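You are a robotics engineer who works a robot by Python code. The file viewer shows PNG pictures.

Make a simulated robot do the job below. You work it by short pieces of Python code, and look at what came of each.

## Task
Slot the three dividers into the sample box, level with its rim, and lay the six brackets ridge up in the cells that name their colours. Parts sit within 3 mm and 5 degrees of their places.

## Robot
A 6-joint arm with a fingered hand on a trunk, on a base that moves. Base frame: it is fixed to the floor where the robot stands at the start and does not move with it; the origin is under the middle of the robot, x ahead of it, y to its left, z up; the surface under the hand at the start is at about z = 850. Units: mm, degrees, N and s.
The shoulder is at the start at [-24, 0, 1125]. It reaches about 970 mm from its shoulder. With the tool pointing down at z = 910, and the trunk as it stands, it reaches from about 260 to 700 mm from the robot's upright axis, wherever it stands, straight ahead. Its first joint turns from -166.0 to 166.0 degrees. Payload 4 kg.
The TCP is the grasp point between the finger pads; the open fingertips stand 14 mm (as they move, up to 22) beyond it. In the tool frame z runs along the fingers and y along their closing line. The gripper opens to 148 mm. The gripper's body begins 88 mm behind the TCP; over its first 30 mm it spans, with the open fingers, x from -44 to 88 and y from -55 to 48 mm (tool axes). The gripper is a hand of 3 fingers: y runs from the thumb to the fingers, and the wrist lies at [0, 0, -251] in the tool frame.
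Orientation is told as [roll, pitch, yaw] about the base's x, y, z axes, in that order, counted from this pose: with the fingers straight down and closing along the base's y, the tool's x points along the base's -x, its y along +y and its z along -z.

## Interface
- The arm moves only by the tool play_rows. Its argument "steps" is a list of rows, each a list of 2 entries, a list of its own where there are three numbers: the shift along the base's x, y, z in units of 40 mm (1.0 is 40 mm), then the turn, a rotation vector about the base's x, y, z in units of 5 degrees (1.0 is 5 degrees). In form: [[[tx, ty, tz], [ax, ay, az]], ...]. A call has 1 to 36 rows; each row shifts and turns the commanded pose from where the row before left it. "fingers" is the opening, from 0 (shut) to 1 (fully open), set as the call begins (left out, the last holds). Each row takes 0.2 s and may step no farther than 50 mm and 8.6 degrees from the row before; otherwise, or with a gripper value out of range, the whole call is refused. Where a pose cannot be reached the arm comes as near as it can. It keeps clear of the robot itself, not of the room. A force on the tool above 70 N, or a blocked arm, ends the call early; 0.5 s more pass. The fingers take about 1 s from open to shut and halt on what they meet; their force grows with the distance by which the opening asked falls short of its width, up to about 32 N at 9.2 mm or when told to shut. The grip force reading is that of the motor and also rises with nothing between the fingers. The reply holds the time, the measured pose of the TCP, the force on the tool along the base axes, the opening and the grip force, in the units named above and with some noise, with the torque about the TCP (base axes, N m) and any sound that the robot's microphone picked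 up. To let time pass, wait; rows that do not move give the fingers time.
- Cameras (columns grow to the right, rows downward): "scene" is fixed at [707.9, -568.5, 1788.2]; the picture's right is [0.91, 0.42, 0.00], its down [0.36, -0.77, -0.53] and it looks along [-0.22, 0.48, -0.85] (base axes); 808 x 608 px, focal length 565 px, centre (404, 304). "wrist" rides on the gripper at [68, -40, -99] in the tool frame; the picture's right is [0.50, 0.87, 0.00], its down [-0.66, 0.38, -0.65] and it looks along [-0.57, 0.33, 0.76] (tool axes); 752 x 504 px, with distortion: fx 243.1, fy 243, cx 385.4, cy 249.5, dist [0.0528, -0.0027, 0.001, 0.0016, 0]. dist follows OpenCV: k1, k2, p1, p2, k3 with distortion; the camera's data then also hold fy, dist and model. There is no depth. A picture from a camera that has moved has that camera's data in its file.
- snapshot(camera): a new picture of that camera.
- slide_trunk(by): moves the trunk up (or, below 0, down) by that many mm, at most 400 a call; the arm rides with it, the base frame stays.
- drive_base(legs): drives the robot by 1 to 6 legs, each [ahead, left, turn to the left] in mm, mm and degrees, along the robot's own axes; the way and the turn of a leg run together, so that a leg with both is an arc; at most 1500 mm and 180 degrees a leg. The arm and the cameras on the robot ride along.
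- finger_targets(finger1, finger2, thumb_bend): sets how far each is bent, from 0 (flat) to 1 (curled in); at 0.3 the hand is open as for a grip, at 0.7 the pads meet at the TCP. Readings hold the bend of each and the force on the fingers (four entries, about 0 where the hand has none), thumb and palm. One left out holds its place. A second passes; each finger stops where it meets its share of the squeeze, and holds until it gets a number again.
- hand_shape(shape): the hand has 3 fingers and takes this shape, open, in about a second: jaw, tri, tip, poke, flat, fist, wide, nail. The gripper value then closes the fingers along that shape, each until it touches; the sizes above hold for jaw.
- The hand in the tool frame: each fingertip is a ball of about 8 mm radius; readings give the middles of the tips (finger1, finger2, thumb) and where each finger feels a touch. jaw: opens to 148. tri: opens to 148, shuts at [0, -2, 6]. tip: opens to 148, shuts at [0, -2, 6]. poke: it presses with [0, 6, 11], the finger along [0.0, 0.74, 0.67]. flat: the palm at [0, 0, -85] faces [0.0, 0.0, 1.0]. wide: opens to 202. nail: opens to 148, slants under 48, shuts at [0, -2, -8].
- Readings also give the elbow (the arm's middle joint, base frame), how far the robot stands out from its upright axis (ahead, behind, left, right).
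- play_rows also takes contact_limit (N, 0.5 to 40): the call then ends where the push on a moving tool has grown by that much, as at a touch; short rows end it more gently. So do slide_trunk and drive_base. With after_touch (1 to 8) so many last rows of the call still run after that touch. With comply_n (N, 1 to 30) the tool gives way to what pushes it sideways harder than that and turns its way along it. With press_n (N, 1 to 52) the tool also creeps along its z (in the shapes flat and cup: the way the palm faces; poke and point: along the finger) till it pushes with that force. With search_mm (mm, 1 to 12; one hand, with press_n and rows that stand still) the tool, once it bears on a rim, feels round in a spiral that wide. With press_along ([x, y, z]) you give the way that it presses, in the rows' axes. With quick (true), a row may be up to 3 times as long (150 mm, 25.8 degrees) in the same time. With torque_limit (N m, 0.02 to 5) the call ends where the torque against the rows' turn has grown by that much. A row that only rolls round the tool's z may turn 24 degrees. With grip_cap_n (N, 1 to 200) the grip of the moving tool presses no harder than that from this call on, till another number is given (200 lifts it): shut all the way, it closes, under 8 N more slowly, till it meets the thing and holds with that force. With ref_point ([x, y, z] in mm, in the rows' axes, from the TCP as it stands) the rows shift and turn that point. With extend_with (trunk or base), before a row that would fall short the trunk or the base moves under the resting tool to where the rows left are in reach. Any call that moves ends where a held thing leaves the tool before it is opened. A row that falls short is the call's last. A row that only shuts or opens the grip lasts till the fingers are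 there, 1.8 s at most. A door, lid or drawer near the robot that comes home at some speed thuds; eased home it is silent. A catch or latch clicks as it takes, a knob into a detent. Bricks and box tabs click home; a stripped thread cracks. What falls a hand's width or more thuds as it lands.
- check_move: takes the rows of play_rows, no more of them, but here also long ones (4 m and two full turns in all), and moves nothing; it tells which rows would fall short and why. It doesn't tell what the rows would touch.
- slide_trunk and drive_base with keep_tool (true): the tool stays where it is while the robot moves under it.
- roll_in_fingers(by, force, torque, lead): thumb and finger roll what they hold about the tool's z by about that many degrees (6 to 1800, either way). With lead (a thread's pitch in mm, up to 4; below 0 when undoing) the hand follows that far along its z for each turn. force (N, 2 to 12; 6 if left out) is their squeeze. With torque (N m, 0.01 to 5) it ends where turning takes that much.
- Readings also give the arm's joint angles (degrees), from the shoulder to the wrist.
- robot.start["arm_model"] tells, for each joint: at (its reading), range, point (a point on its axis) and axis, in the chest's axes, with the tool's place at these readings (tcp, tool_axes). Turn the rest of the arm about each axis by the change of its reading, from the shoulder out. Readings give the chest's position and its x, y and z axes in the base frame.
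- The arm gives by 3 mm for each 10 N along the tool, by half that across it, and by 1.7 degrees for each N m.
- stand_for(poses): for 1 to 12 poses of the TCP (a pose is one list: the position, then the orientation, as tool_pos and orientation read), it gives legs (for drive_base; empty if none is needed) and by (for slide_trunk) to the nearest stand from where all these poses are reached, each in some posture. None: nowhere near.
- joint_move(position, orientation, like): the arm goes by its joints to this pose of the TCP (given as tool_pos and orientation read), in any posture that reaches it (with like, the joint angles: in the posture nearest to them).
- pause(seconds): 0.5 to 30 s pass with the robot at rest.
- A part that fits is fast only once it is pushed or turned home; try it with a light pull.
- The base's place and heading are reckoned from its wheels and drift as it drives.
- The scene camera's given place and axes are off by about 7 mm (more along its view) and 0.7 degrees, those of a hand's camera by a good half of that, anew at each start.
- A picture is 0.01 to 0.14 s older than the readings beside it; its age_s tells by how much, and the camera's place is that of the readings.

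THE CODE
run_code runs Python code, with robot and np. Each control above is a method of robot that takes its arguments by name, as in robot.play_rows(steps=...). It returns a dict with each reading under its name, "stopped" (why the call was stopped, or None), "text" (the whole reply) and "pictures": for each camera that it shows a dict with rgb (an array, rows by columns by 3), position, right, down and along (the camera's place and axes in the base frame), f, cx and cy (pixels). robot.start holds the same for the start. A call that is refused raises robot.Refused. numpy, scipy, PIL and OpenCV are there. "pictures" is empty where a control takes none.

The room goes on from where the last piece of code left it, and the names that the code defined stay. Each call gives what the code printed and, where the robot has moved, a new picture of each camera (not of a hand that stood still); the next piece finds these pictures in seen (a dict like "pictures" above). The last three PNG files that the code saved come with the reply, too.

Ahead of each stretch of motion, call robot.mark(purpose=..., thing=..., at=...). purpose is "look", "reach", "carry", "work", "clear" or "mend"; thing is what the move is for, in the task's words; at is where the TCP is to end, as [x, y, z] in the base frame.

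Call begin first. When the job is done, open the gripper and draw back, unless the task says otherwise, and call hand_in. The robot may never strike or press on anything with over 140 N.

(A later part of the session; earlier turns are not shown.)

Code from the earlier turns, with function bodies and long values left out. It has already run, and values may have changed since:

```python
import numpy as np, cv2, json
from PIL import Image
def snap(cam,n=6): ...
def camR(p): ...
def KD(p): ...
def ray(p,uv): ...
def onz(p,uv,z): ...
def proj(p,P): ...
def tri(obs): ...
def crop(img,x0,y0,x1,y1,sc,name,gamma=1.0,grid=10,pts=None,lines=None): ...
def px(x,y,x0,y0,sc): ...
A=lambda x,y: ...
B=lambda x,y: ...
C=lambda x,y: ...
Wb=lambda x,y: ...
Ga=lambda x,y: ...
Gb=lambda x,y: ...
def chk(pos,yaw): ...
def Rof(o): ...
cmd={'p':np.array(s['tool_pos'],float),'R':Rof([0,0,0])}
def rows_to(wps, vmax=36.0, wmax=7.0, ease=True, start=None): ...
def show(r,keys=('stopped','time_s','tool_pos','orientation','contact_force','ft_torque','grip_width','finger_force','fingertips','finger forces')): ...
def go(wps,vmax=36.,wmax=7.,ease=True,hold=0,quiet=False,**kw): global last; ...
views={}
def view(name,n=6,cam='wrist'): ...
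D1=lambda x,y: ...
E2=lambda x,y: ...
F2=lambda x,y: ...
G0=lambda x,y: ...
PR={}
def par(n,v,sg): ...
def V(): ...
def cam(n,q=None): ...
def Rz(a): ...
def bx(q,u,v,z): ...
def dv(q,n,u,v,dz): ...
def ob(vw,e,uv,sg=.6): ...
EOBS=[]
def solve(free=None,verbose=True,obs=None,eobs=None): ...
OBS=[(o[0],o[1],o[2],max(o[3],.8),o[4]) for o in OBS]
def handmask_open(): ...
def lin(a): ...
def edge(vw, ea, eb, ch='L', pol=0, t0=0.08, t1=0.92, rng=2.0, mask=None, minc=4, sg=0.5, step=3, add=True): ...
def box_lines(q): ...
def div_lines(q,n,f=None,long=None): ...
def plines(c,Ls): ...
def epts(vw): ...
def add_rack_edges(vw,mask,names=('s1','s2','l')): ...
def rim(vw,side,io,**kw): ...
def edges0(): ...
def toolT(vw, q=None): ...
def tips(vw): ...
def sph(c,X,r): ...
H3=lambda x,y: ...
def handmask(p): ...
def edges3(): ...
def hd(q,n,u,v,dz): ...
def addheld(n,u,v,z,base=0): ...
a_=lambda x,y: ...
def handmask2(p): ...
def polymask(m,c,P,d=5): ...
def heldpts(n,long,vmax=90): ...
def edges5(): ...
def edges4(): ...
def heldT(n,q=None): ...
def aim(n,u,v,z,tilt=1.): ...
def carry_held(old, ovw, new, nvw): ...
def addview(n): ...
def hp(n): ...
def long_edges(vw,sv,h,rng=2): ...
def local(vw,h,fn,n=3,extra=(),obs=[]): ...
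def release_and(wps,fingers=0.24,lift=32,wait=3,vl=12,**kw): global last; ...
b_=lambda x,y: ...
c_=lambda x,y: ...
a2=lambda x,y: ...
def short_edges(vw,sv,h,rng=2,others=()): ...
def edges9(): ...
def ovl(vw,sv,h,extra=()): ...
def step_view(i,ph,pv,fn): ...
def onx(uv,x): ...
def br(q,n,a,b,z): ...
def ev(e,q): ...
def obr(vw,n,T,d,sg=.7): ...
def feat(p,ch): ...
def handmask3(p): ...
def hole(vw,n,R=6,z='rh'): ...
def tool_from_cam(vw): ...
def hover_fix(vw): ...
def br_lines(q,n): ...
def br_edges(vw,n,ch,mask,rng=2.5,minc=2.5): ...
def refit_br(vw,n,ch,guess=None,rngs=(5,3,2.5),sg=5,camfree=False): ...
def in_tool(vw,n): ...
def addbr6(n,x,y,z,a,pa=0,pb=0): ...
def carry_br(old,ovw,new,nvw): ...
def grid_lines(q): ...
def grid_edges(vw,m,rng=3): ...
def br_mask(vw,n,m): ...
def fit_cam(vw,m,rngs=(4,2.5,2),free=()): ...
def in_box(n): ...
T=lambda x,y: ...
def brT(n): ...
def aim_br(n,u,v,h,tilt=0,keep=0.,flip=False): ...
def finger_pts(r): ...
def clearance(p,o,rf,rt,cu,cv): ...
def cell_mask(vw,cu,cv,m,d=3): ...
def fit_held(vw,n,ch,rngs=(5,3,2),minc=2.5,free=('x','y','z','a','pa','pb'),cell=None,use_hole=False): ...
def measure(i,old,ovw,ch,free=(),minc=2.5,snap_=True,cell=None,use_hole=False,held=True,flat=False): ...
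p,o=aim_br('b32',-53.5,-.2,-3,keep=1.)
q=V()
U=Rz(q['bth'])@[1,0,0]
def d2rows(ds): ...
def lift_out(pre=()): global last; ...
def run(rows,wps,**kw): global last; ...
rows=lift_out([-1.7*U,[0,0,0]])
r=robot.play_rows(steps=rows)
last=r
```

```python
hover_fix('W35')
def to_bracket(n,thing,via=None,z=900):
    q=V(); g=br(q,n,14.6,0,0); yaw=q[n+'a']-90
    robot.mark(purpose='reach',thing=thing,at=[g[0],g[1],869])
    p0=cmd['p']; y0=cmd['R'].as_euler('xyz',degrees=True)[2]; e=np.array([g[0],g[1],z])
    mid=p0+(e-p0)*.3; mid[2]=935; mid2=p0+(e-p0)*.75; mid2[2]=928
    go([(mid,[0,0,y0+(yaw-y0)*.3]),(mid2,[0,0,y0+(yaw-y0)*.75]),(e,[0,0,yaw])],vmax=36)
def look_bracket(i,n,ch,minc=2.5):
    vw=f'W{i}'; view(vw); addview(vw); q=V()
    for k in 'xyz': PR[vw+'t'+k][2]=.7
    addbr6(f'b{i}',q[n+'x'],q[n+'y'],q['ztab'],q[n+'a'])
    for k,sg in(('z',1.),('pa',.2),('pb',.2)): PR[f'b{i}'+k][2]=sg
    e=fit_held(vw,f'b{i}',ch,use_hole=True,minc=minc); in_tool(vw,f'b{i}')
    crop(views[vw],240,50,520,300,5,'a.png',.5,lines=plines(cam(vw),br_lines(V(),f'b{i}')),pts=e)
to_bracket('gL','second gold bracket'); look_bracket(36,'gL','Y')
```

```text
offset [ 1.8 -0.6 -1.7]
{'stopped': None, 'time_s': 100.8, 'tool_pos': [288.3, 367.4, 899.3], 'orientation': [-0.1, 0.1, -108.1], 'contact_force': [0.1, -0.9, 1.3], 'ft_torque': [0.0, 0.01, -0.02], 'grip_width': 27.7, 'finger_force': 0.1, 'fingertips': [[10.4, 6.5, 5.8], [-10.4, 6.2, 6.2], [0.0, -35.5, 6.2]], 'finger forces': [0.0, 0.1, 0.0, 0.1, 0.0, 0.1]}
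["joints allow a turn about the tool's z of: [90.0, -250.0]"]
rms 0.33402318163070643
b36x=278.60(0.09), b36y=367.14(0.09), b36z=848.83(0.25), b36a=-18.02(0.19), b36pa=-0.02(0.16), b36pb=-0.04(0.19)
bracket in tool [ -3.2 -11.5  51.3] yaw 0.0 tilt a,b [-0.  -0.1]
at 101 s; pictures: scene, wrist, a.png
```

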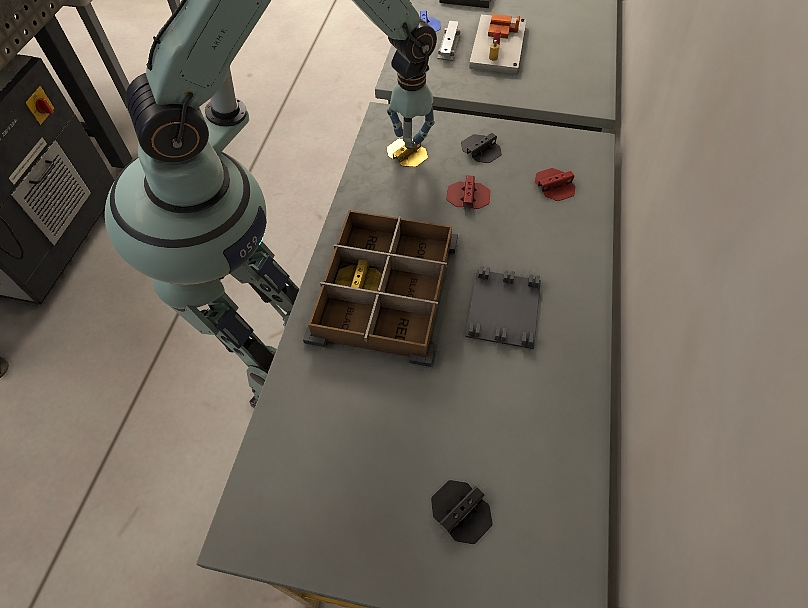

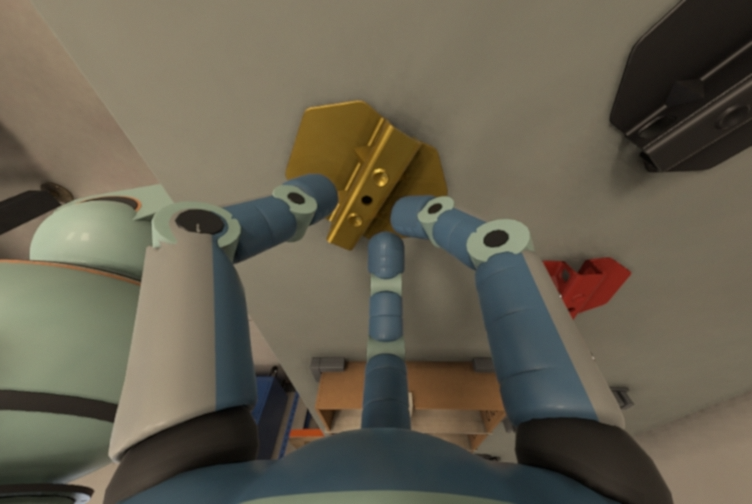

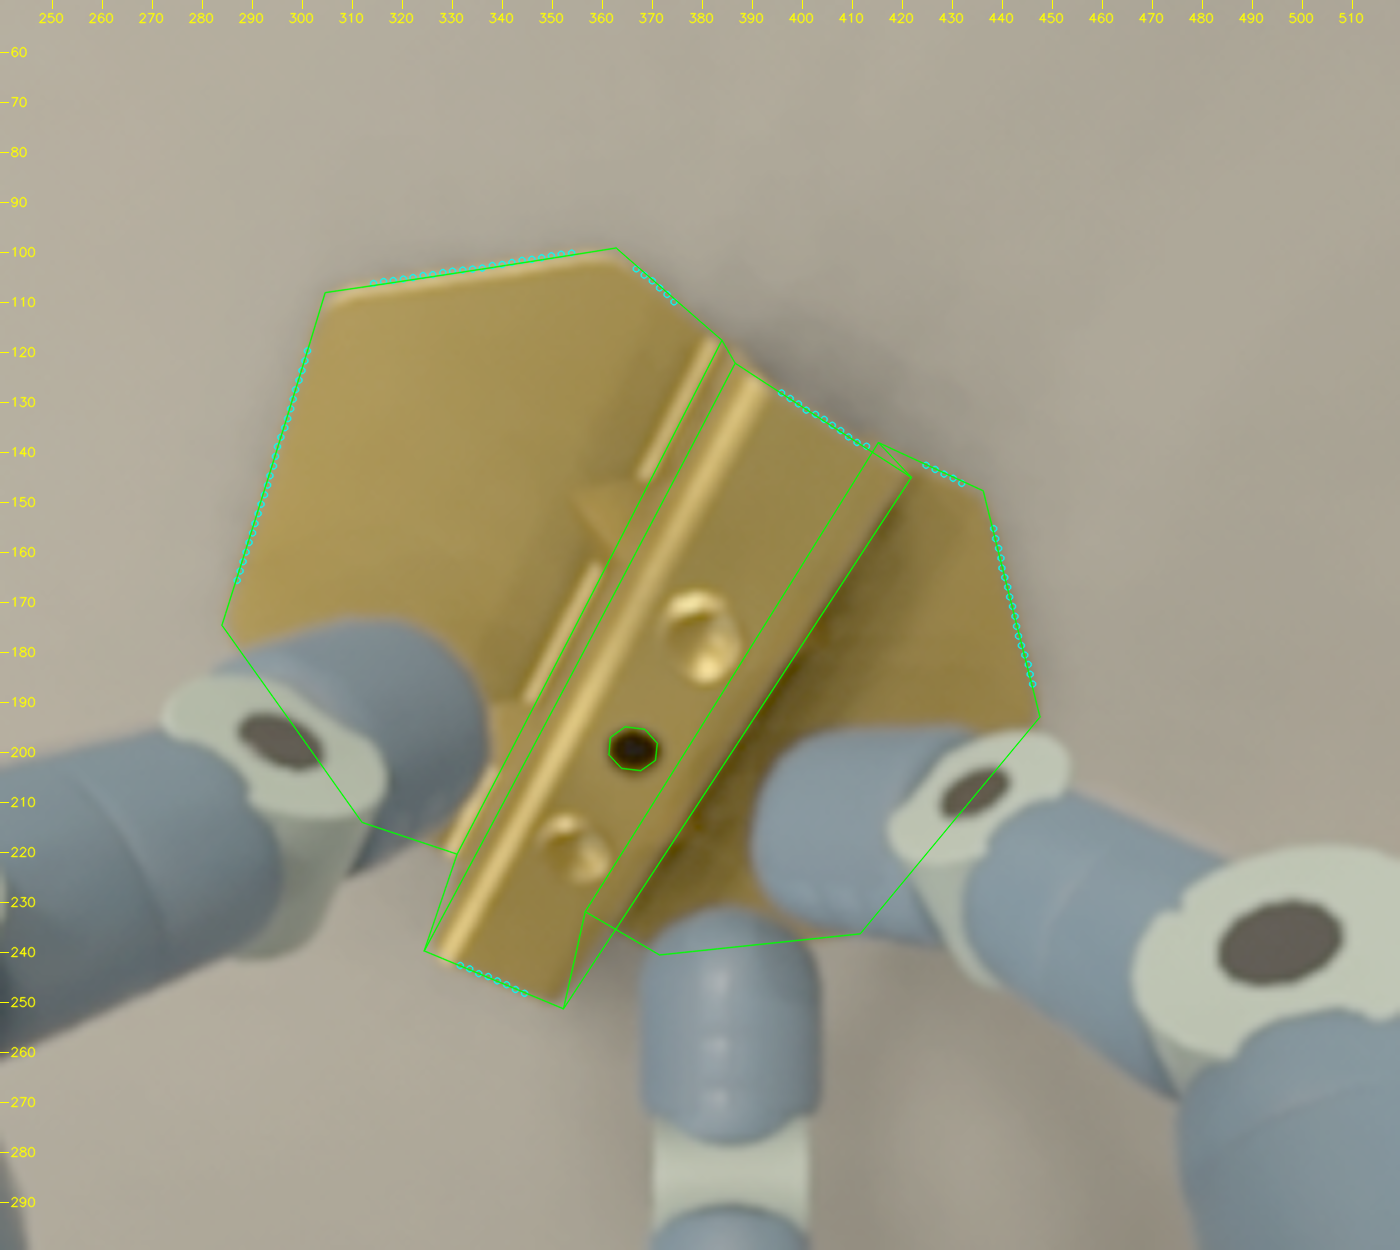

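```python
def descend_grip(i,ch,minc=2.5,ycen=14.6):
    global last
    vw=f'W{i}'; n=f'b{i}'; q=V(); R,p=tool_from_cam(vw)
    want=br(q,n,ycen,0,20.3); d=want-p; yaw=cmd['R'].as_euler('xyz',degrees=True)[2]
    a=R.T@(br(q,n,1,0,0)-br(q,n,0,0,0)); yaw+=np.degrees(np.arctan2(a[0],a[1])); print('move',d,'yaw',yaw)
    e=cmd['p']+d
    r=go([(e+[0,0,19],[0,0,yaw]),(e,[0,0,yaw])],vmax=6,contact_limit=3)
    if r['stopped']: return False
    view(vw+'d',n=2); addview(vw+'d'); in_tool(vw+'d',n)
    r=robot.finger_targets(finger1=.71,finger2=.71,thumb_bend=.61); last=r; show(r); print(r['bend'])
    j=i+1; view(f'W{j}'); addview(f'W{j}'); q=V(); g0=br(q,n,3,0,0); addbr6(f'b{j}',*g0,q[n+'a'])
    for k,sg in(('z',1.5),('pa',1.5),('pb',2)): PR[f'b{j}'+k][2]=sg
    e=fit_held(f'W{j}',f'b{j}',ch,use_hole=True,minc=minc); c=in_tool(f'W{j}',f'b{j}')
    crop(views[f'W{j}'],240,70,520,320,4,'a.png',.5,lines=plines(cam(f'W{j}'),br_lines(V(),f'b{j}')),pts=e)
    return True
descend_grip(36,'Y')
```

```text
move [  1.9  -4.1 -31. ] yaw -108.1694966410953
{'stopped': None, 'time_s': 102.8, 'tool_pos': [291.8, 363.6, 870.1], 'orientation': [-0.1, 0.2, -108.0], 'contact_force': [0.0, -0.1, 0.8], 'ft_torque': [-0.03, 0.01, 0.0], 'grip_width': 27.7, 'finger_force': 0.1, 'fingertips': [[10.4, 6.5, 5.8], [-10.4, 6.2, 6.2], [0.0, -35.5, 6.2]], 'finger forces': [0.1, 0.1, 0.0, 0.0, 0.0, 0.0]}
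["joints allow a turn about the tool's z of: [90.0, -250.0]"]
bracket in tool [ -1.4 -14.1  21.8] yaw 0.1 tilt a,b [-0.1  0.1]
{'stopped': None, 'time_s': 104.1, 'tool_pos': [291.6, 363.6, 870.3], 'orientation': [-0.1, 0.2, -108.0], 'contact_force': [0.3, -0.7, 0.0], 'ft_torque': [0.04, -0.01, -0.02], 'grip_width': 17.6, 'finger_force': 8.5, 'fingertips': [[7.1, 4.9, 6.5], [-7.7, 4.9, 5.3], [0.2, -26.0, 6.7]], 'finger forces': [5.1, 5.3, 0.0, 0.0, 7.9, 0.0]}
['mean force: [-0.19, -0.28, 0.35]', 'touch: [[4.9, 1.5, 6.0], [-4.9, 0.3, 6.4], [0.7, -21.2, 7.0]]']
[0.7, 0.7, 0.61]
rms 0.35585210286287555
b37x=281.98(0.07), b37y=366.98(0.09), b37z=849.81(0.17), b37a=-17.89(0.18), b37pa=-0.16(0.19), b37pb=-0.44(0.29)
bracket in tool [ -0.5 -10.5  21. ] yaw 0.0 tilt a,b [-0.5  0.2]
at 104 s; pictures: scene, wrist, a.png
```

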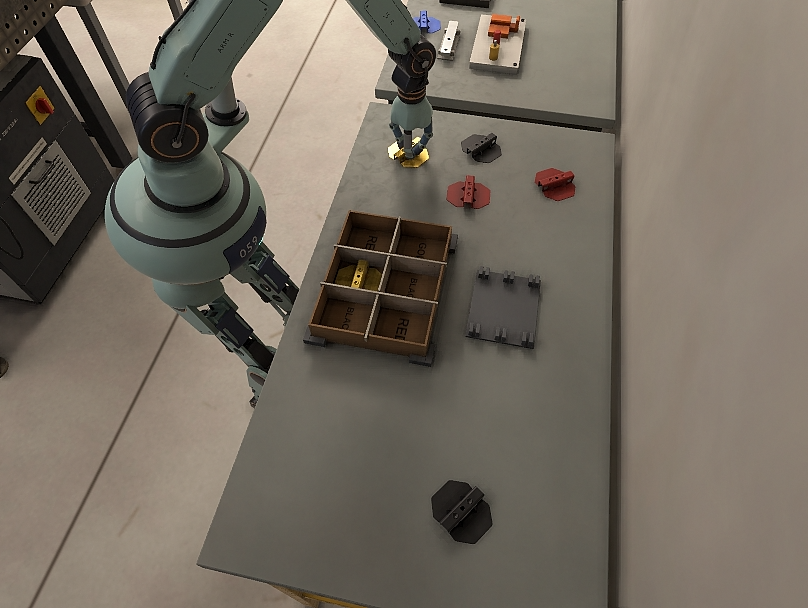

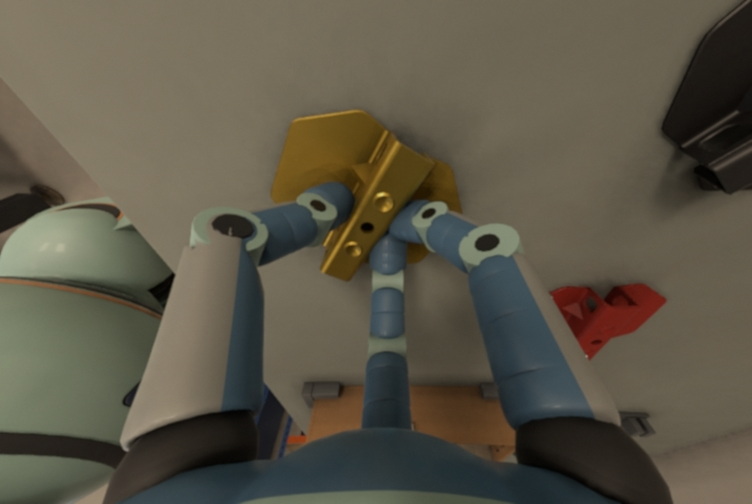

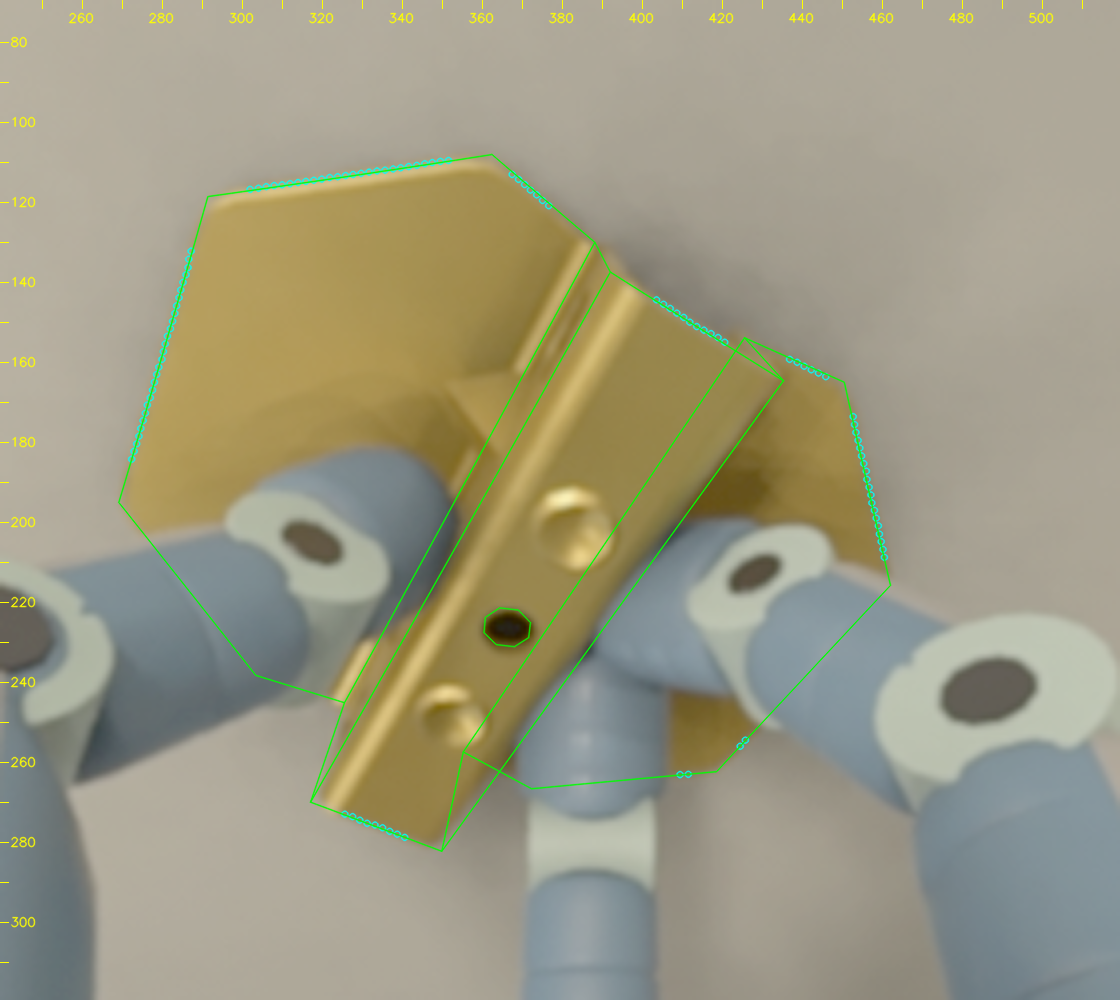

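```python
def carry_to(i,cell,ch,thing,minc=2.5):
    n=f'b{i}'; hover_fix(f'W{i}')
    p,o=aim_br(n,cell[0],cell[1],58,keep=1.); o=np.array([0,0,o[2]])
    robot.mark(purpose='carry',thing=thing,at=[p[0],p[1],p[2]-58])
    p0=cmd['p'].copy(); y0=cmd['R'].as_euler('xyz',degrees=True)[2]; d=p-p0; d[2]=0; L=np.linalg.norm(d); d/=L
    f=lambda t_:[0,0,y0+(o[2]-y0)*t_]
    go([(p0+[0,0,22],f(0)),(p0+d*25+[0,0,58],f(.08)),(np.r_[(p0+d*max(70,L*.4))[:2],948],f(.45)),(p-d*25+[0,0,11],f(1)),(p,f(1))],vmax=28,wmax=6)
    return measure(i+1,n,f'W{i}',ch,minc=minc)
carry_to(37,(54,94),'Y','second gold bracket')
```

```text
offset [-0.1  1.   1.6]
{'stopped': None, 'time_s': 107.5, 'tool_pos': [442.6, 101.1, 931.7], 'orientation': [0.1, 0.0, -77.4], 'contact_force': [-0.7, 0.8, -0.7], 'ft_torque': [-0.05, -0.01, -0.02], 'grip_width': 17.0, 'finger_force': 10.8, 'fingertips': [[6.7, 3.4, 5.6], [-7.0, 3.9, 4.7], [-0.4, -26.7, 6.8]], 'finger forces': [5.8, 6.5, 0.0, 0.0, 9.5, 0.0]}
['touch: [[4.5, -1.0, 5.9], [-4.7, -0.2, 5.7], [-0.3, -22.2, 7.5]]', "joints allow a turn about the tool's z of: [170.0, -170.0]"]
cam 538 [0.6, 1.18, 0.08, 0.03, 0.12, 0.0] {}
rms 0.26116808002217906
b38x=431.01(0.08), b38y=99.55(0.09), b38z=911.68(0.17), b38a=12.19(0.16), b38pa=0.17(0.19), b38pb=-0.97(0.27)
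bracket in tool [  0.2 -11.   19.9] yaw 0.3 tilt a,b [-1.  -0.1]
in box u,v,above floor [53.  94.4 58.1] yaw -0.73 tilt 0.2 -1.0
at 108 s; pictures: scene, wrist, a.png
```

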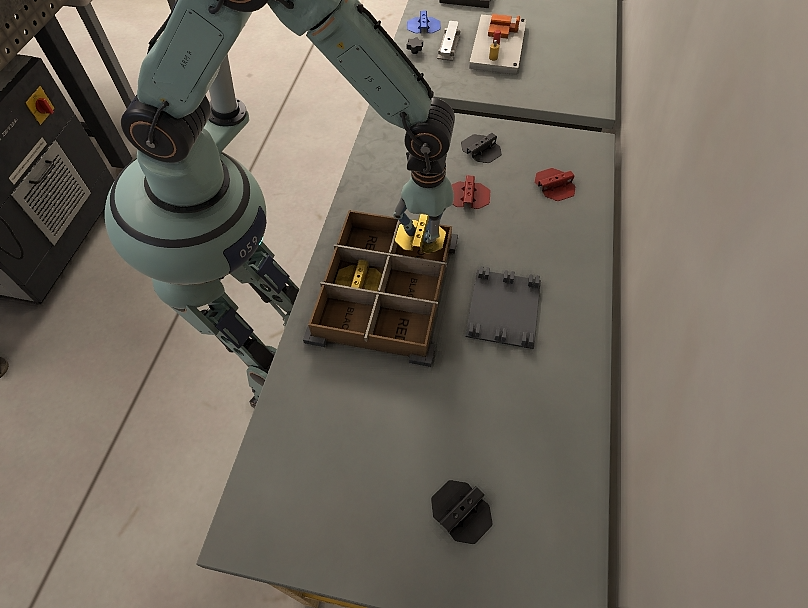

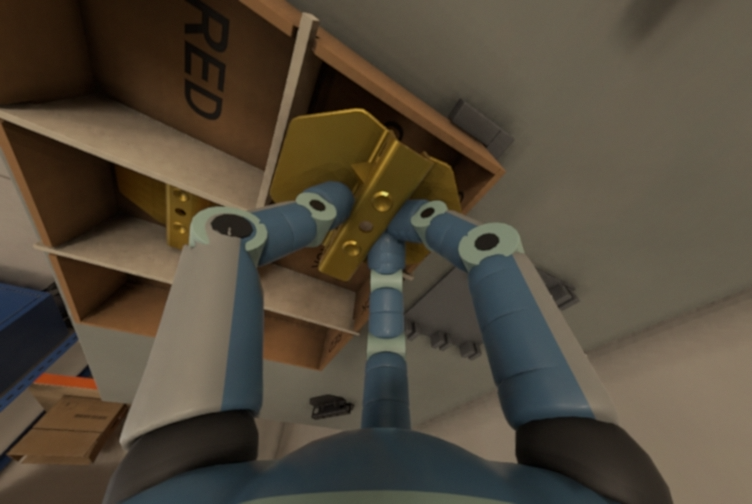

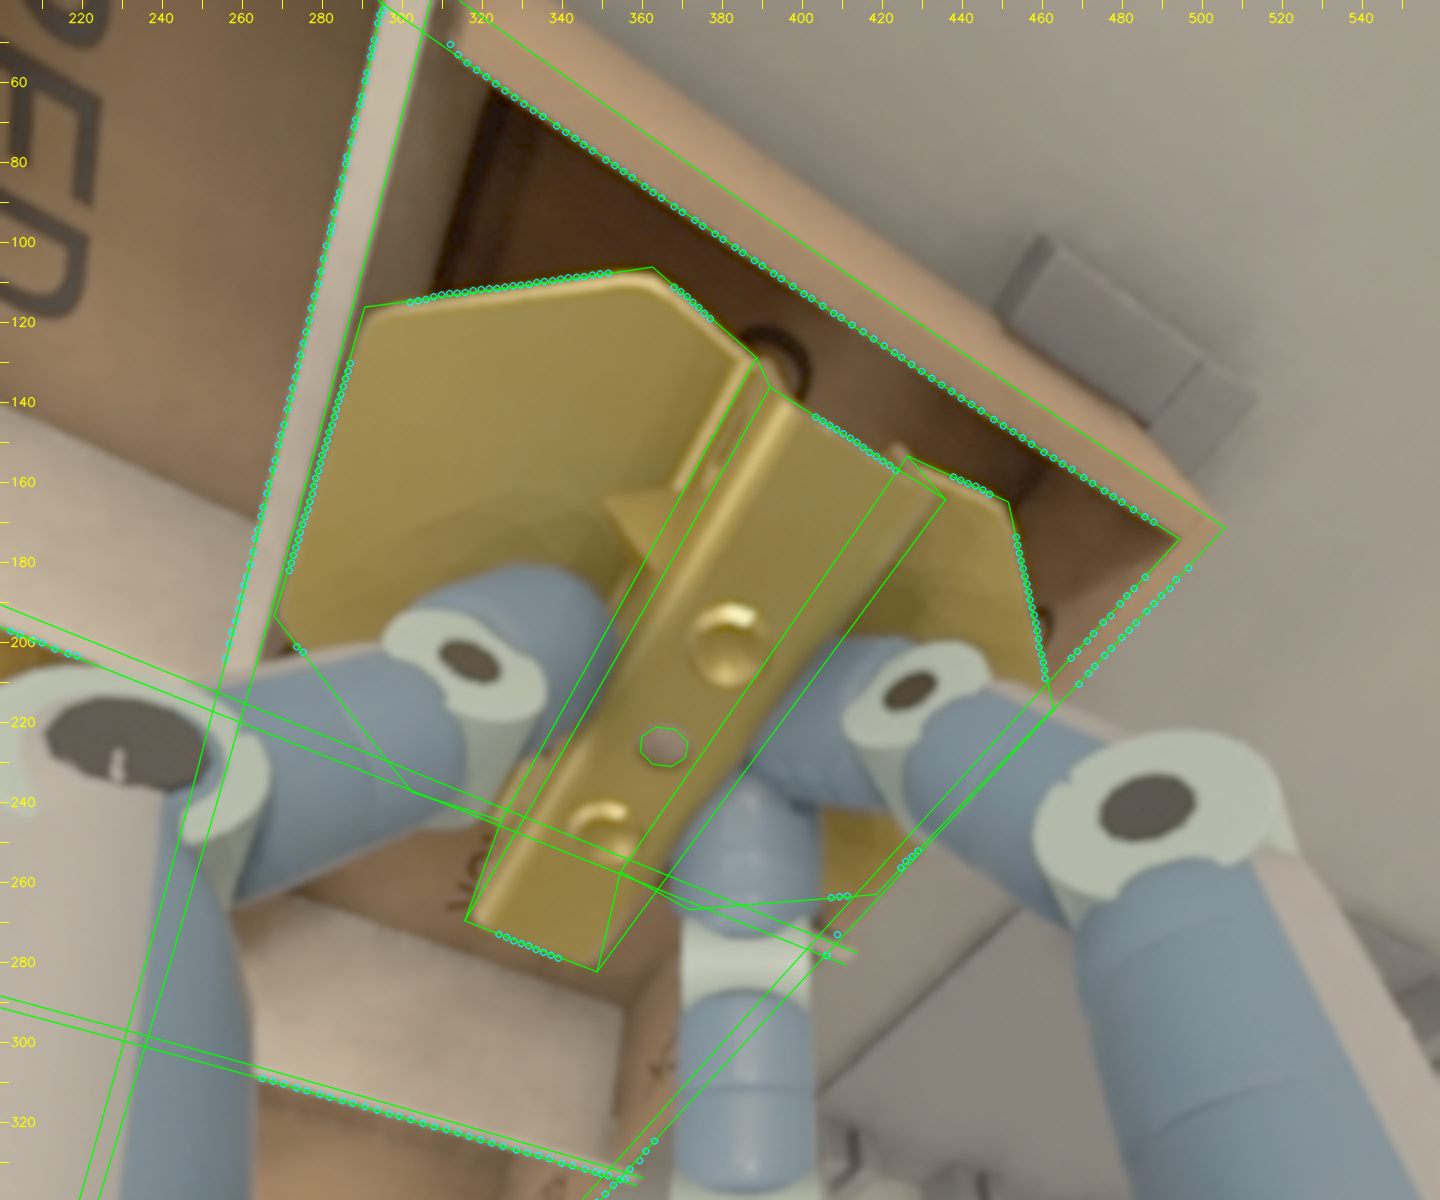

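```python
def set_down(i,cell,ch,minc=2.5):
    n=f'b{i}'
    p1,o=aim_br(n,cell[0],cell[1],50,keep=1.); p2,_=aim_br(n,cell[0],cell[1],4,keep=1.); p3,_=aim_br(n,cell[0],cell[1],-4,keep=1.)
    rows=rows_to([(p1,o),(p2,o)],vmax=5)+d2rows([[0,0,-2]]*4)
    global last
    r=robot.play_rows(steps=rows,contact_limit=3); last=r; show(r)
    cmd['p']=p3.copy(); cmd['R']=Rof(o)
    if r['stopped']: cmd['p'][2]=r['tool_pos'][2]-.7
    return measure(i+1,n,f'W{i}',ch,cell=cell,use_hole=True,minc=minc)
set_down(38,(53.8,94),'Y')
```

```text
{'stopped': "stopped in row 17: the force on the tool changed by as much as was asked; the commanded pose now lies on the row's line, as far along as the tool got", 'time_s': 111.5, 'tool_pos': [441.9, 102.0, 874.1], 'orientation': [0.1, 0.1, -76.9], 'contact_force': [-0.4, -0.2, 0.0], 'ft_torque': [-0.04, 0.01, 0.01], 'grip_width': 16.9, 'finger_force': 11.4, 'fingertips': [[6.7, 3.4, 5.6], [-7.0, 3.9, 4.7], [-0.4, -26.7, 6.8]], 'finger forces': [6.1, 6.8, 0.1, 0.1, 9.8, 0.0]}
['touch: [[4.5, 0.6, 5.9], [-4.7, -0.5, 5.1], [-0.4, -21.2, 7.0]]', "joints allow a turn about the tool's z of: [170.0, -170.0]", "stopped in row 17: the force on the tool changed by as much as was asked; the commanded pose now lies on the row's line, as far along as the tool got"]
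cam 405 [0.27, 0.99, -0.29, 0.04, 0.04, 0.06] {}
rms 0.35992087118821575
b39x=432.30(0.09), b39y=99.61(0.11), b39z=853.11(0.20), b39a=13.04(0.32), b39pa=-0.21(0.44), b39pb=-0.55(0.32)
bracket in tool [ -0.1 -11.2  20.2] yaw -0.0 tilt a,b [-0.5  0.2]
in box u,v,above floor [54.3 94.2 -0.5] yaw 0.12 tilt -0.2 -0.6
at 111 s; pictures: scene, wrist, a.png
```

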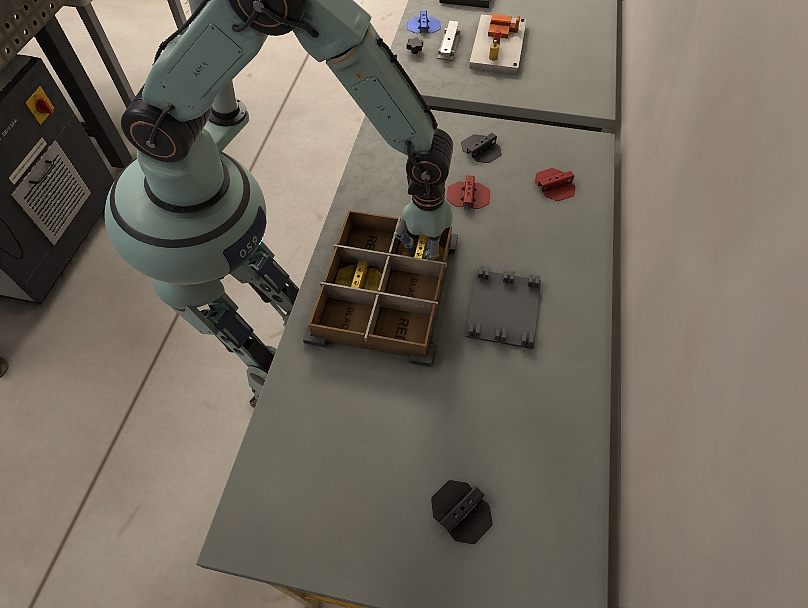

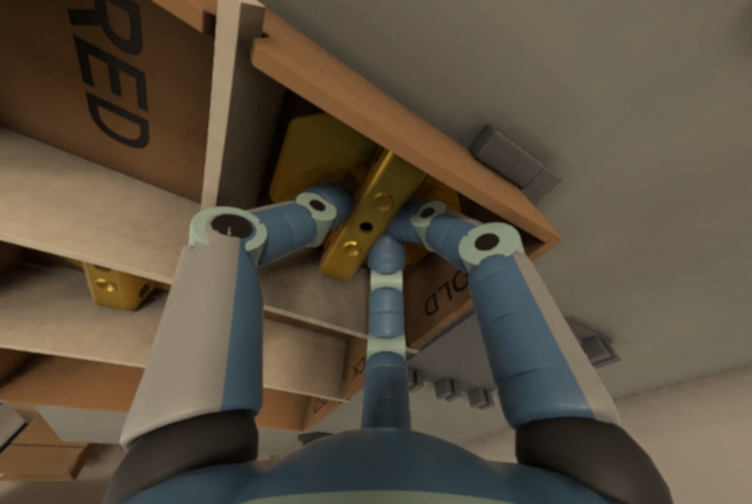

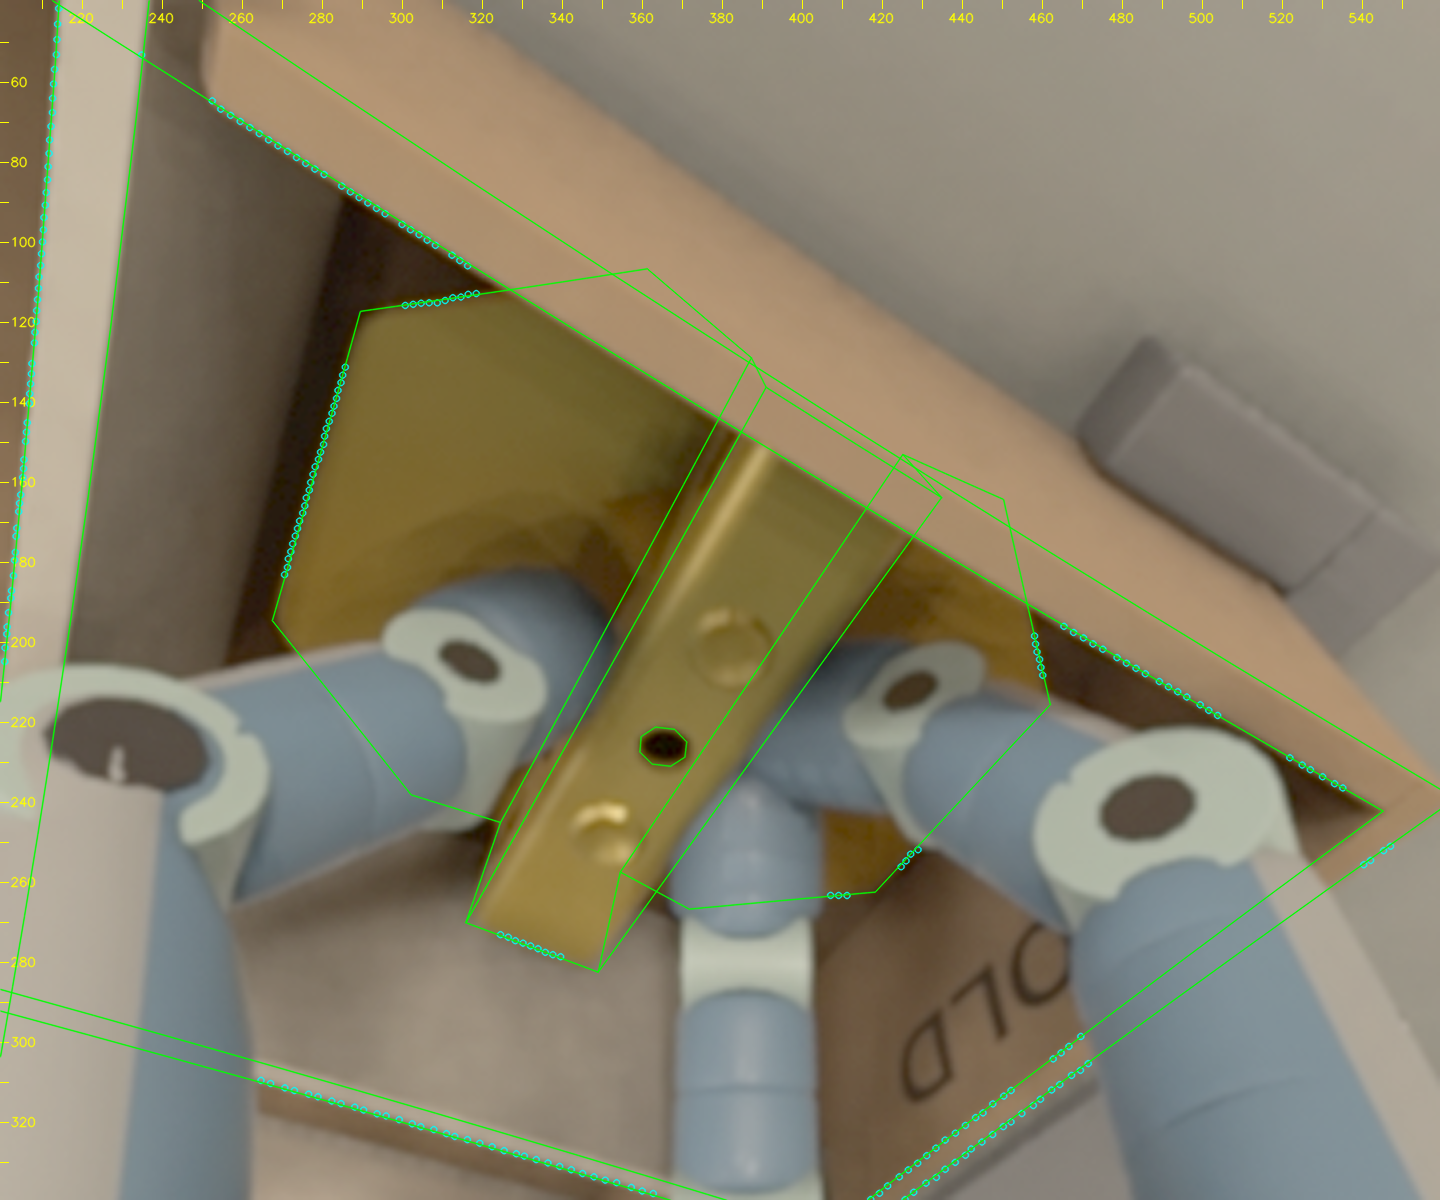

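```python
def let_go(i,cell,ch,thing,minc=2.5):
    global last
    robot.mark(purpose='clear',thing=thing,at=(cmd['p']+[0,0,52]).tolist())
    r=robot.finger_targets(finger1=.685,finger2=.685,thumb_bend=.555); last=r; show(r)
    r=robot.play_rows(steps=lift_out()); last=r; show(r)
    w=measure(i+1,f'b{i}',f'W{i}',ch,cell=cell,use_hole=True,held=False,flat=True,minc=minc)
    Image.open('a.png').save('placed.png'); hover_fix(f'W{i+1}')
    return w
w=let_go(39,(54,94),'Y','second gold bracket')
if abs(w[0]-54)<2 and abs(w[1]-94)<2:
    for n in('rM','kL','rF'): PR[n+'x'][0]+=1.5; PR[n+'y'][0]-=3.5
    to_bracket('rM','red bracket'); look_bracket(41,'rM','R')
```

```text
{'stopped': None, 'time_s': 112.7, 'tool_pos': [441.8, 101.9, 874.2], 'orientation': [0.1, 0.1, -76.9], 'contact_force': [-0.8, 0.1, -0.4], 'ft_torque': [0.0, -0.01, -0.02], 'grip_width': 28.7, 'finger_force': 0.2, 'fingertips': [[10.8, 5.7, 5.6], [-10.9, 5.6, 6.0], [0.3, -35.6, 6.0]], 'finger forces': [0.0, 0.0, 0.0, 0.0, 0.1, 0.0]}
['mean force: [0.35, 0.05, -0.03]']
{'stopped': None, 'time_s': 114.0, 'tool_pos': [442.1, 100.6, 927.0], 'orientation': [0.2, 0.1, -76.9], 'contact_force': [-0.2, -0.3, 0.2], 'ft_torque': [-0.03, -0.01, 0.02], 'grip_width': 28.4, 'finger_force': 0.0, 'fingertips': [[10.8, 5.7, 5.6], [-10.9, 5.6, 6.0], [0.3, -35.6, 6.0]], 'finger forces': [0.1, 0.1, 0.1, 0.0, 0.0, 0.0]}
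["joints allow a turn about the tool's z of: [170.0, -170.0]"]
cam 503 [0.44, -0.43, -0.59, -0.1, 0.09, 0.05] {}
rms 0.2741633842581403
b40x=431.59(0.09), b40y=99.45(0.12), b40z=853.08(0.24), b40a=12.64(0.37), b40pa=0.13(0.34), b40pb=-0.03(0.33)
bracket in tool [ -0.6 -11.1  74.3] yaw 0.4 tilt a,b [ 0.1 -0.2]
in box u,v,above floor [53.5 94.2 -0.5] yaw -0.29 tilt 0.1 -0.0
offset [-1.7 -0.3  1.8]
{'stopped': None, 'time_s': 116.1, 'tool_pos': [477.6, 303.4, 898.3], 'orientation': [-0.1, 0.2, -72.7], 'contact_force': [-0.4, -0.1, 0.1], 'ft_torque': [0.0, -0.03, -0.04], 'grip_width': 28.4, 'finger_force': 0.1, 'fingertips': [[10.8, 5.7, 5.6], [-10.9, 5.6, 6.0], [0.3, -35.6, 6.0]], 'finger forces': [0.0, 0.0, 0.0, 0.1, 0.1, 0.0]}
["joints allow a turn about the tool's z of: [150.0, -190.0]"]
rms 0.3011643462049785
b41x=461.53(0.07), b41y=300.58(0.08), b41z=850.04(0.21), b41a=17.32(0.17), b41pa=-0.04(0.15), b41pb=-0.09(0.19)
bracket in tool [  1.6 -15.7  49.2] yaw -0.0 tilt a,b [-0.2  0.2]
at 116 s; pictures: scene, wrist, placed.png, a.png
```

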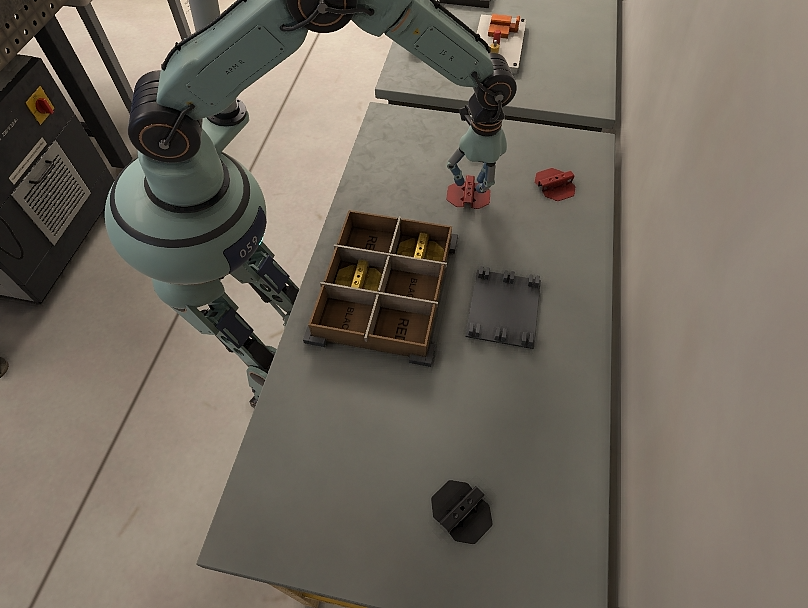

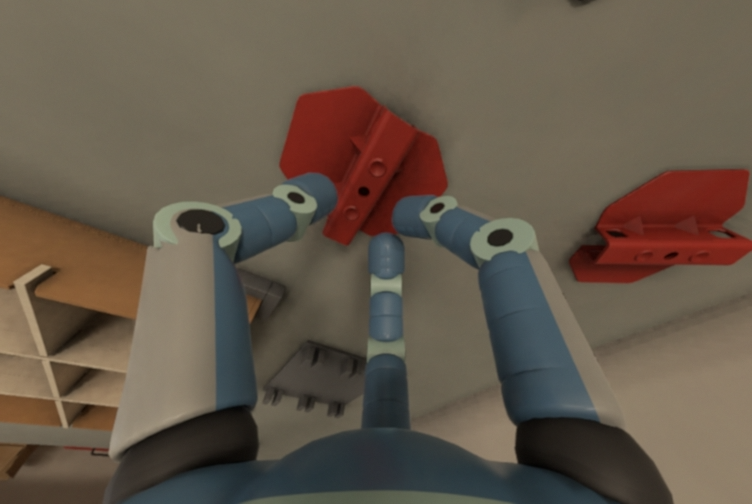

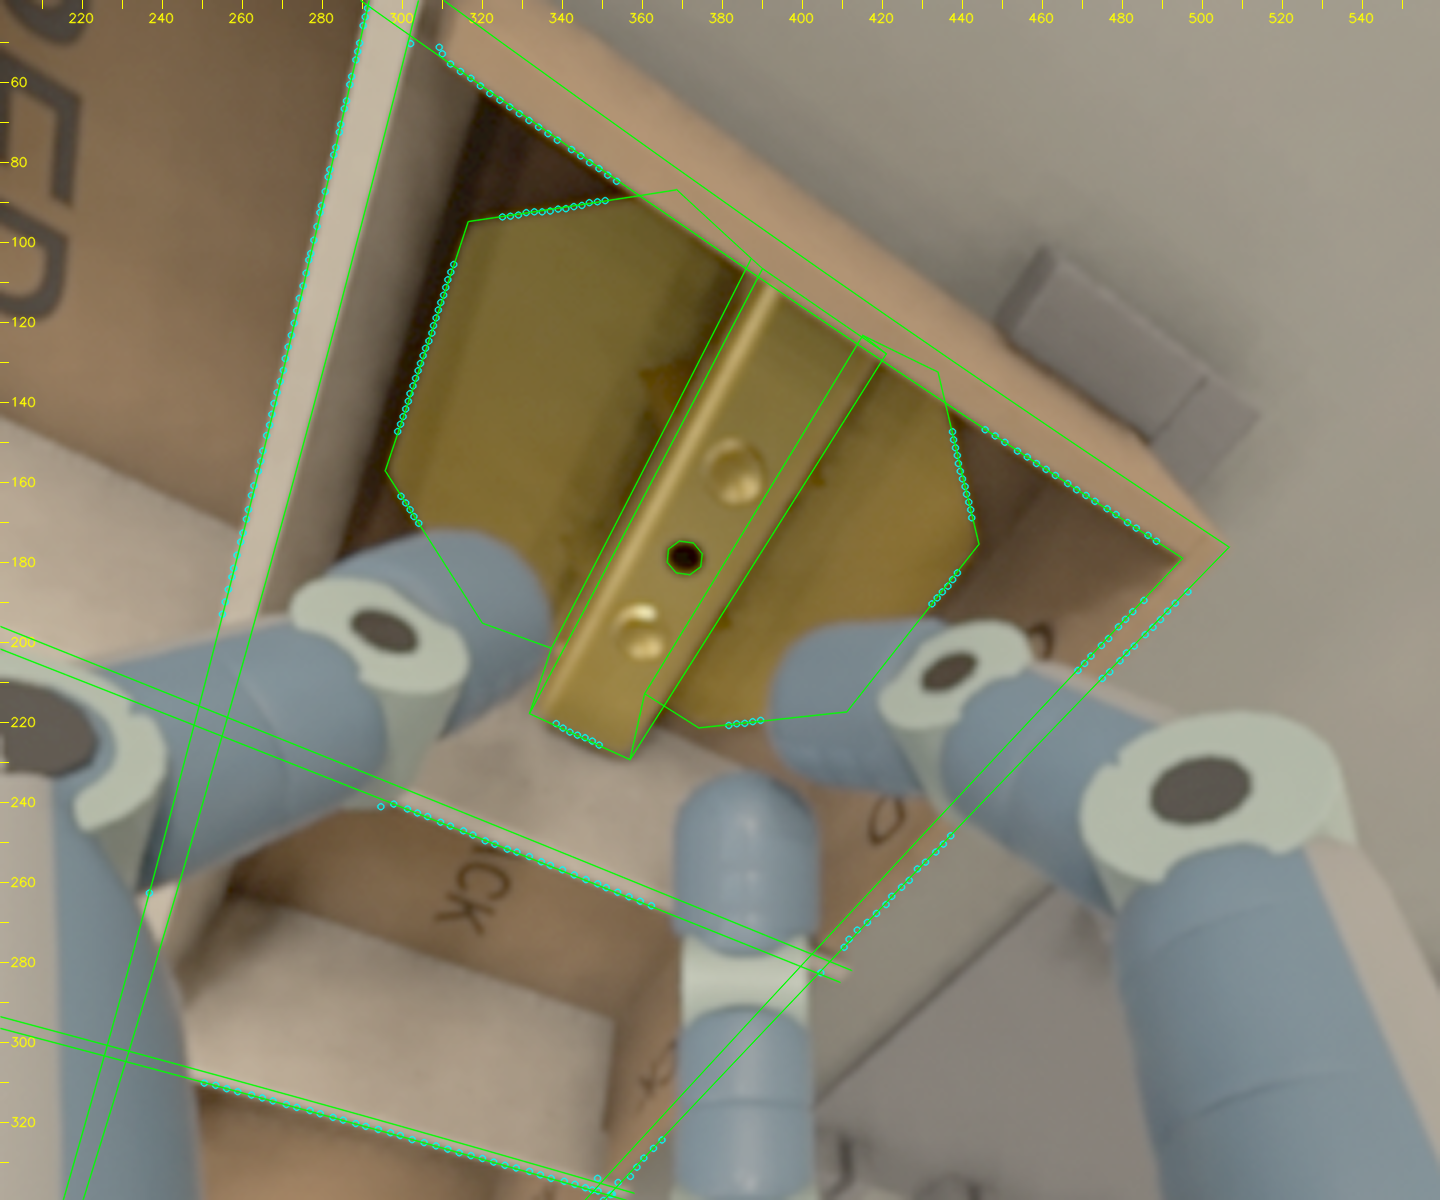

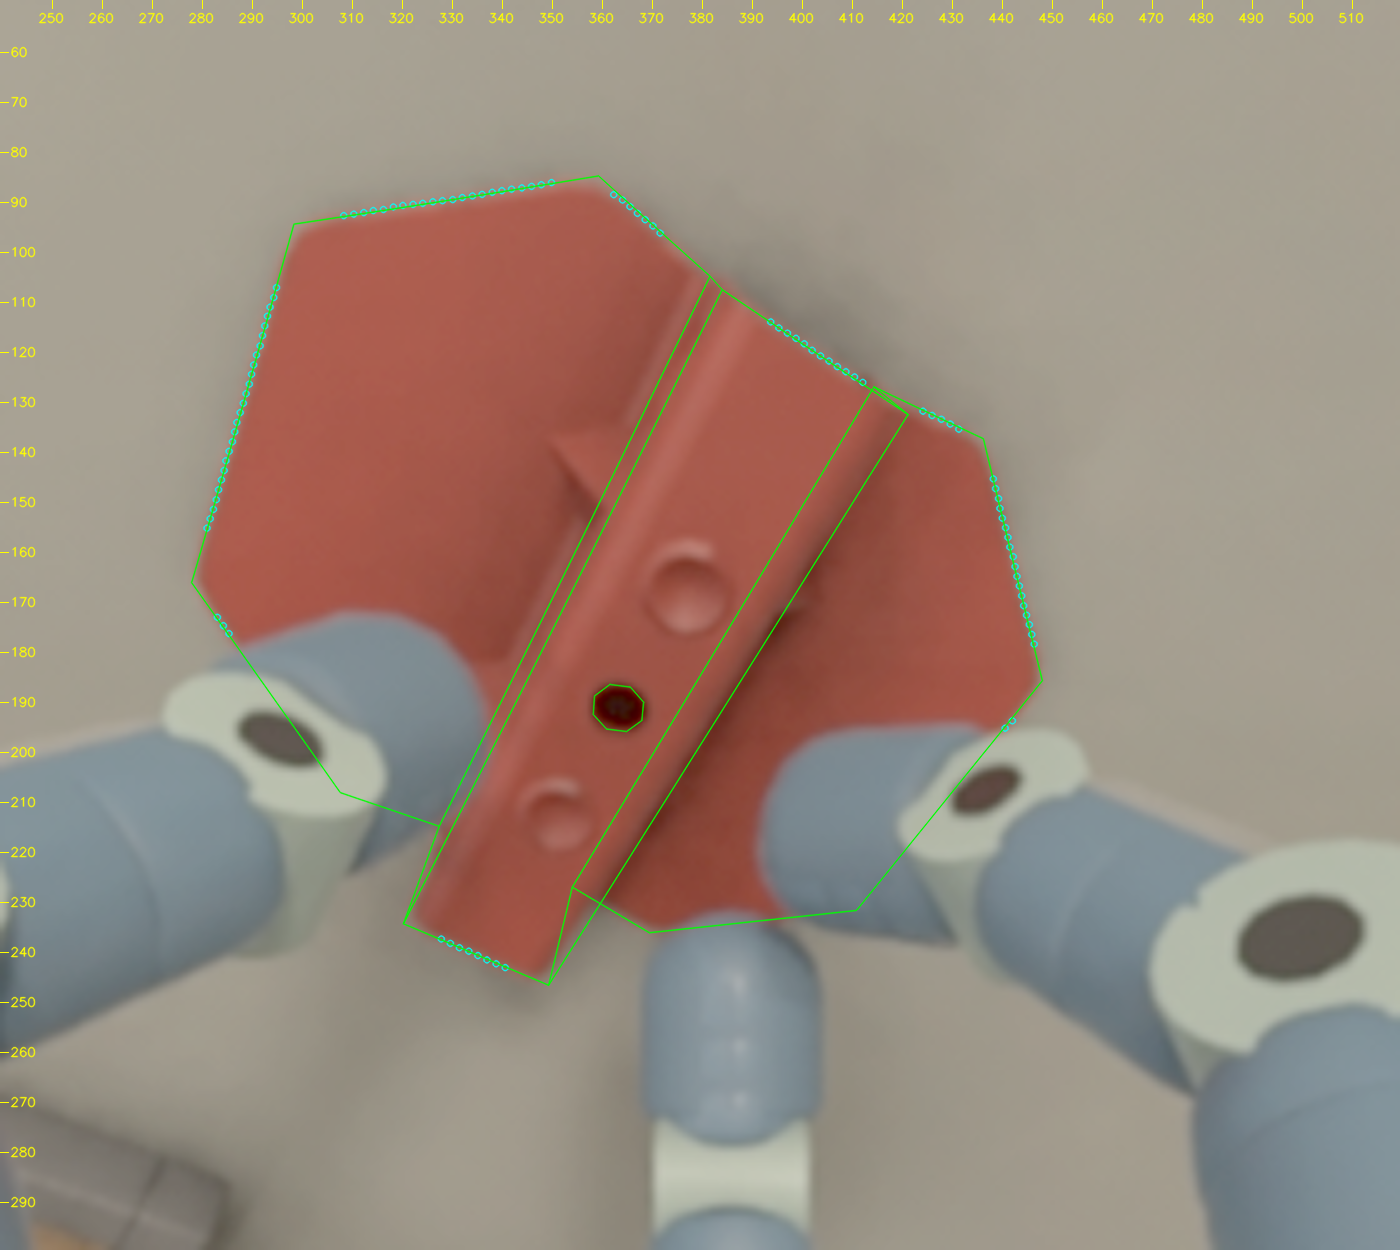

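```python
if descend_grip(41,'R',ycen=15):
    Image.open('a.png').save('grip.png')
    ff=last['finger forces']
    if min(ff[0],ff[1])>2 and ff[4]>4 and abs(last['fingertips'][0][0])<10 and abs(last['fingertips'][1][0])<10:
        carry_to(42,(-54,94),'R','red bracket')
```

```text
move [ -1.3   1.5 -28.8] yaw -72.68336038887111
{'stopped': None, 'time_s': 117.9, 'tool_pos': [477.8, 306.4, 869.4], 'orientation': [-0.1, 0.3, -72.7], 'contact_force': [0.3, 0.2, -0.3], 'ft_torque': [0.0, 0.0, -0.02], 'grip_width': 28.4, 'finger_force': 0.0, 'fingertips': [[10.8, 5.7, 5.6], [-10.9, 5.6, 6.0], [0.3, -35.6, 6.0]], 'finger forces': [0.0, 0.0, 0.0, 0.0, 0.0, 0.0]}
["joints allow a turn about the tool's z of: [150.0, -190.0]"]
bracket in tool [ -0.5 -15.8  21.3] yaw -0.1 tilt a,b [-0.2  0.3]
{'stopped': None, 'time_s': 119.2, 'tool_pos': [477.7, 306.4, 869.1], 'orientation': [0.0, 0.3, -72.7], 'contact_force': [-0.4, 1.5, -0.6], 'ft_torque': [-0.02, -0.02, -0.02], 'grip_width': 17.0, 'finger_force': 10.4, 'fingertips': [[6.8, 5.6, 6.4], [-7.0, 5.1, 4.5], [0.1, -26.0, 6.3]], 'finger forces': [5.7, 5.8, 0.0, 0.1, 8.8, 0.0]}
['mean force: [-0.18, -0.29, -0.03]', 'touch: [[4.4, -0.2, 6.0], [-5.1, 0.6, 5.6], [0.0, -20.8, 5.6]]']
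[0.7, 0.7, 0.61]
rms 0.23923067012481208
b42x=466.65(0.07), b42y=302.61(0.08), b42z=850.74(0.17), b42a=16.58(0.16), b42pa=-0.23(0.19), b42pb=-0.20(0.26)
bracket in tool [ -0.1 -10.3  20.2] yaw 0.7 tilt a,b [-0.3  0.5]
offset [ 1.9 -0.1 -1.2]
{'stopped': None, 'time_s': 122.4, 'tool_pos': [337.1, 77.5, 929.4], 'orientation': [0.0, 0.2, -76.5], 'contact_force': [0.1, 0.2, -1.7], 'ft_torque': [-0.02, -0.03, -0.04], 'grip_width': 16.8, 'finger_force': 10.9, 'fingertips': [[6.9, 5.5, 5.0], [-7.2, 4.1, 5.7], [-0.1, -27.2, 5.4]], 'finger forces': [6.0, 5.8, 0.1, 0.0, 9.6, 0.1]}
['touch: [[6.7, 0.1, 5.0], [-5.9, -0.6, 5.0], [-0.2, -21.5, 6.3]]', "joints allow a turn about the tool's z of: [170.0, -170.0]"]
cam 455 [-0.51, 0.19, -0.79, 0.0, 0.08, 0.03] {}
rms 0.21001560734984673
b43x=327.16(0.08), b43y=75.74(0.09), b43z=909.52(0.17), b43a=12.68(0.16), b43pa=0.04(0.19), b43pb=-0.26(0.28)
bracket in tool [  0.2 -10.8  19.7] yaw 1.0 tilt a,b [-0.3  0.1]
in box u,v,above floor [-53.6  94.4  55.9] yaw -0.25 tilt 0.0 -0.3
at 122 s; pictures: scene, wrist, grip.png, a.png
```

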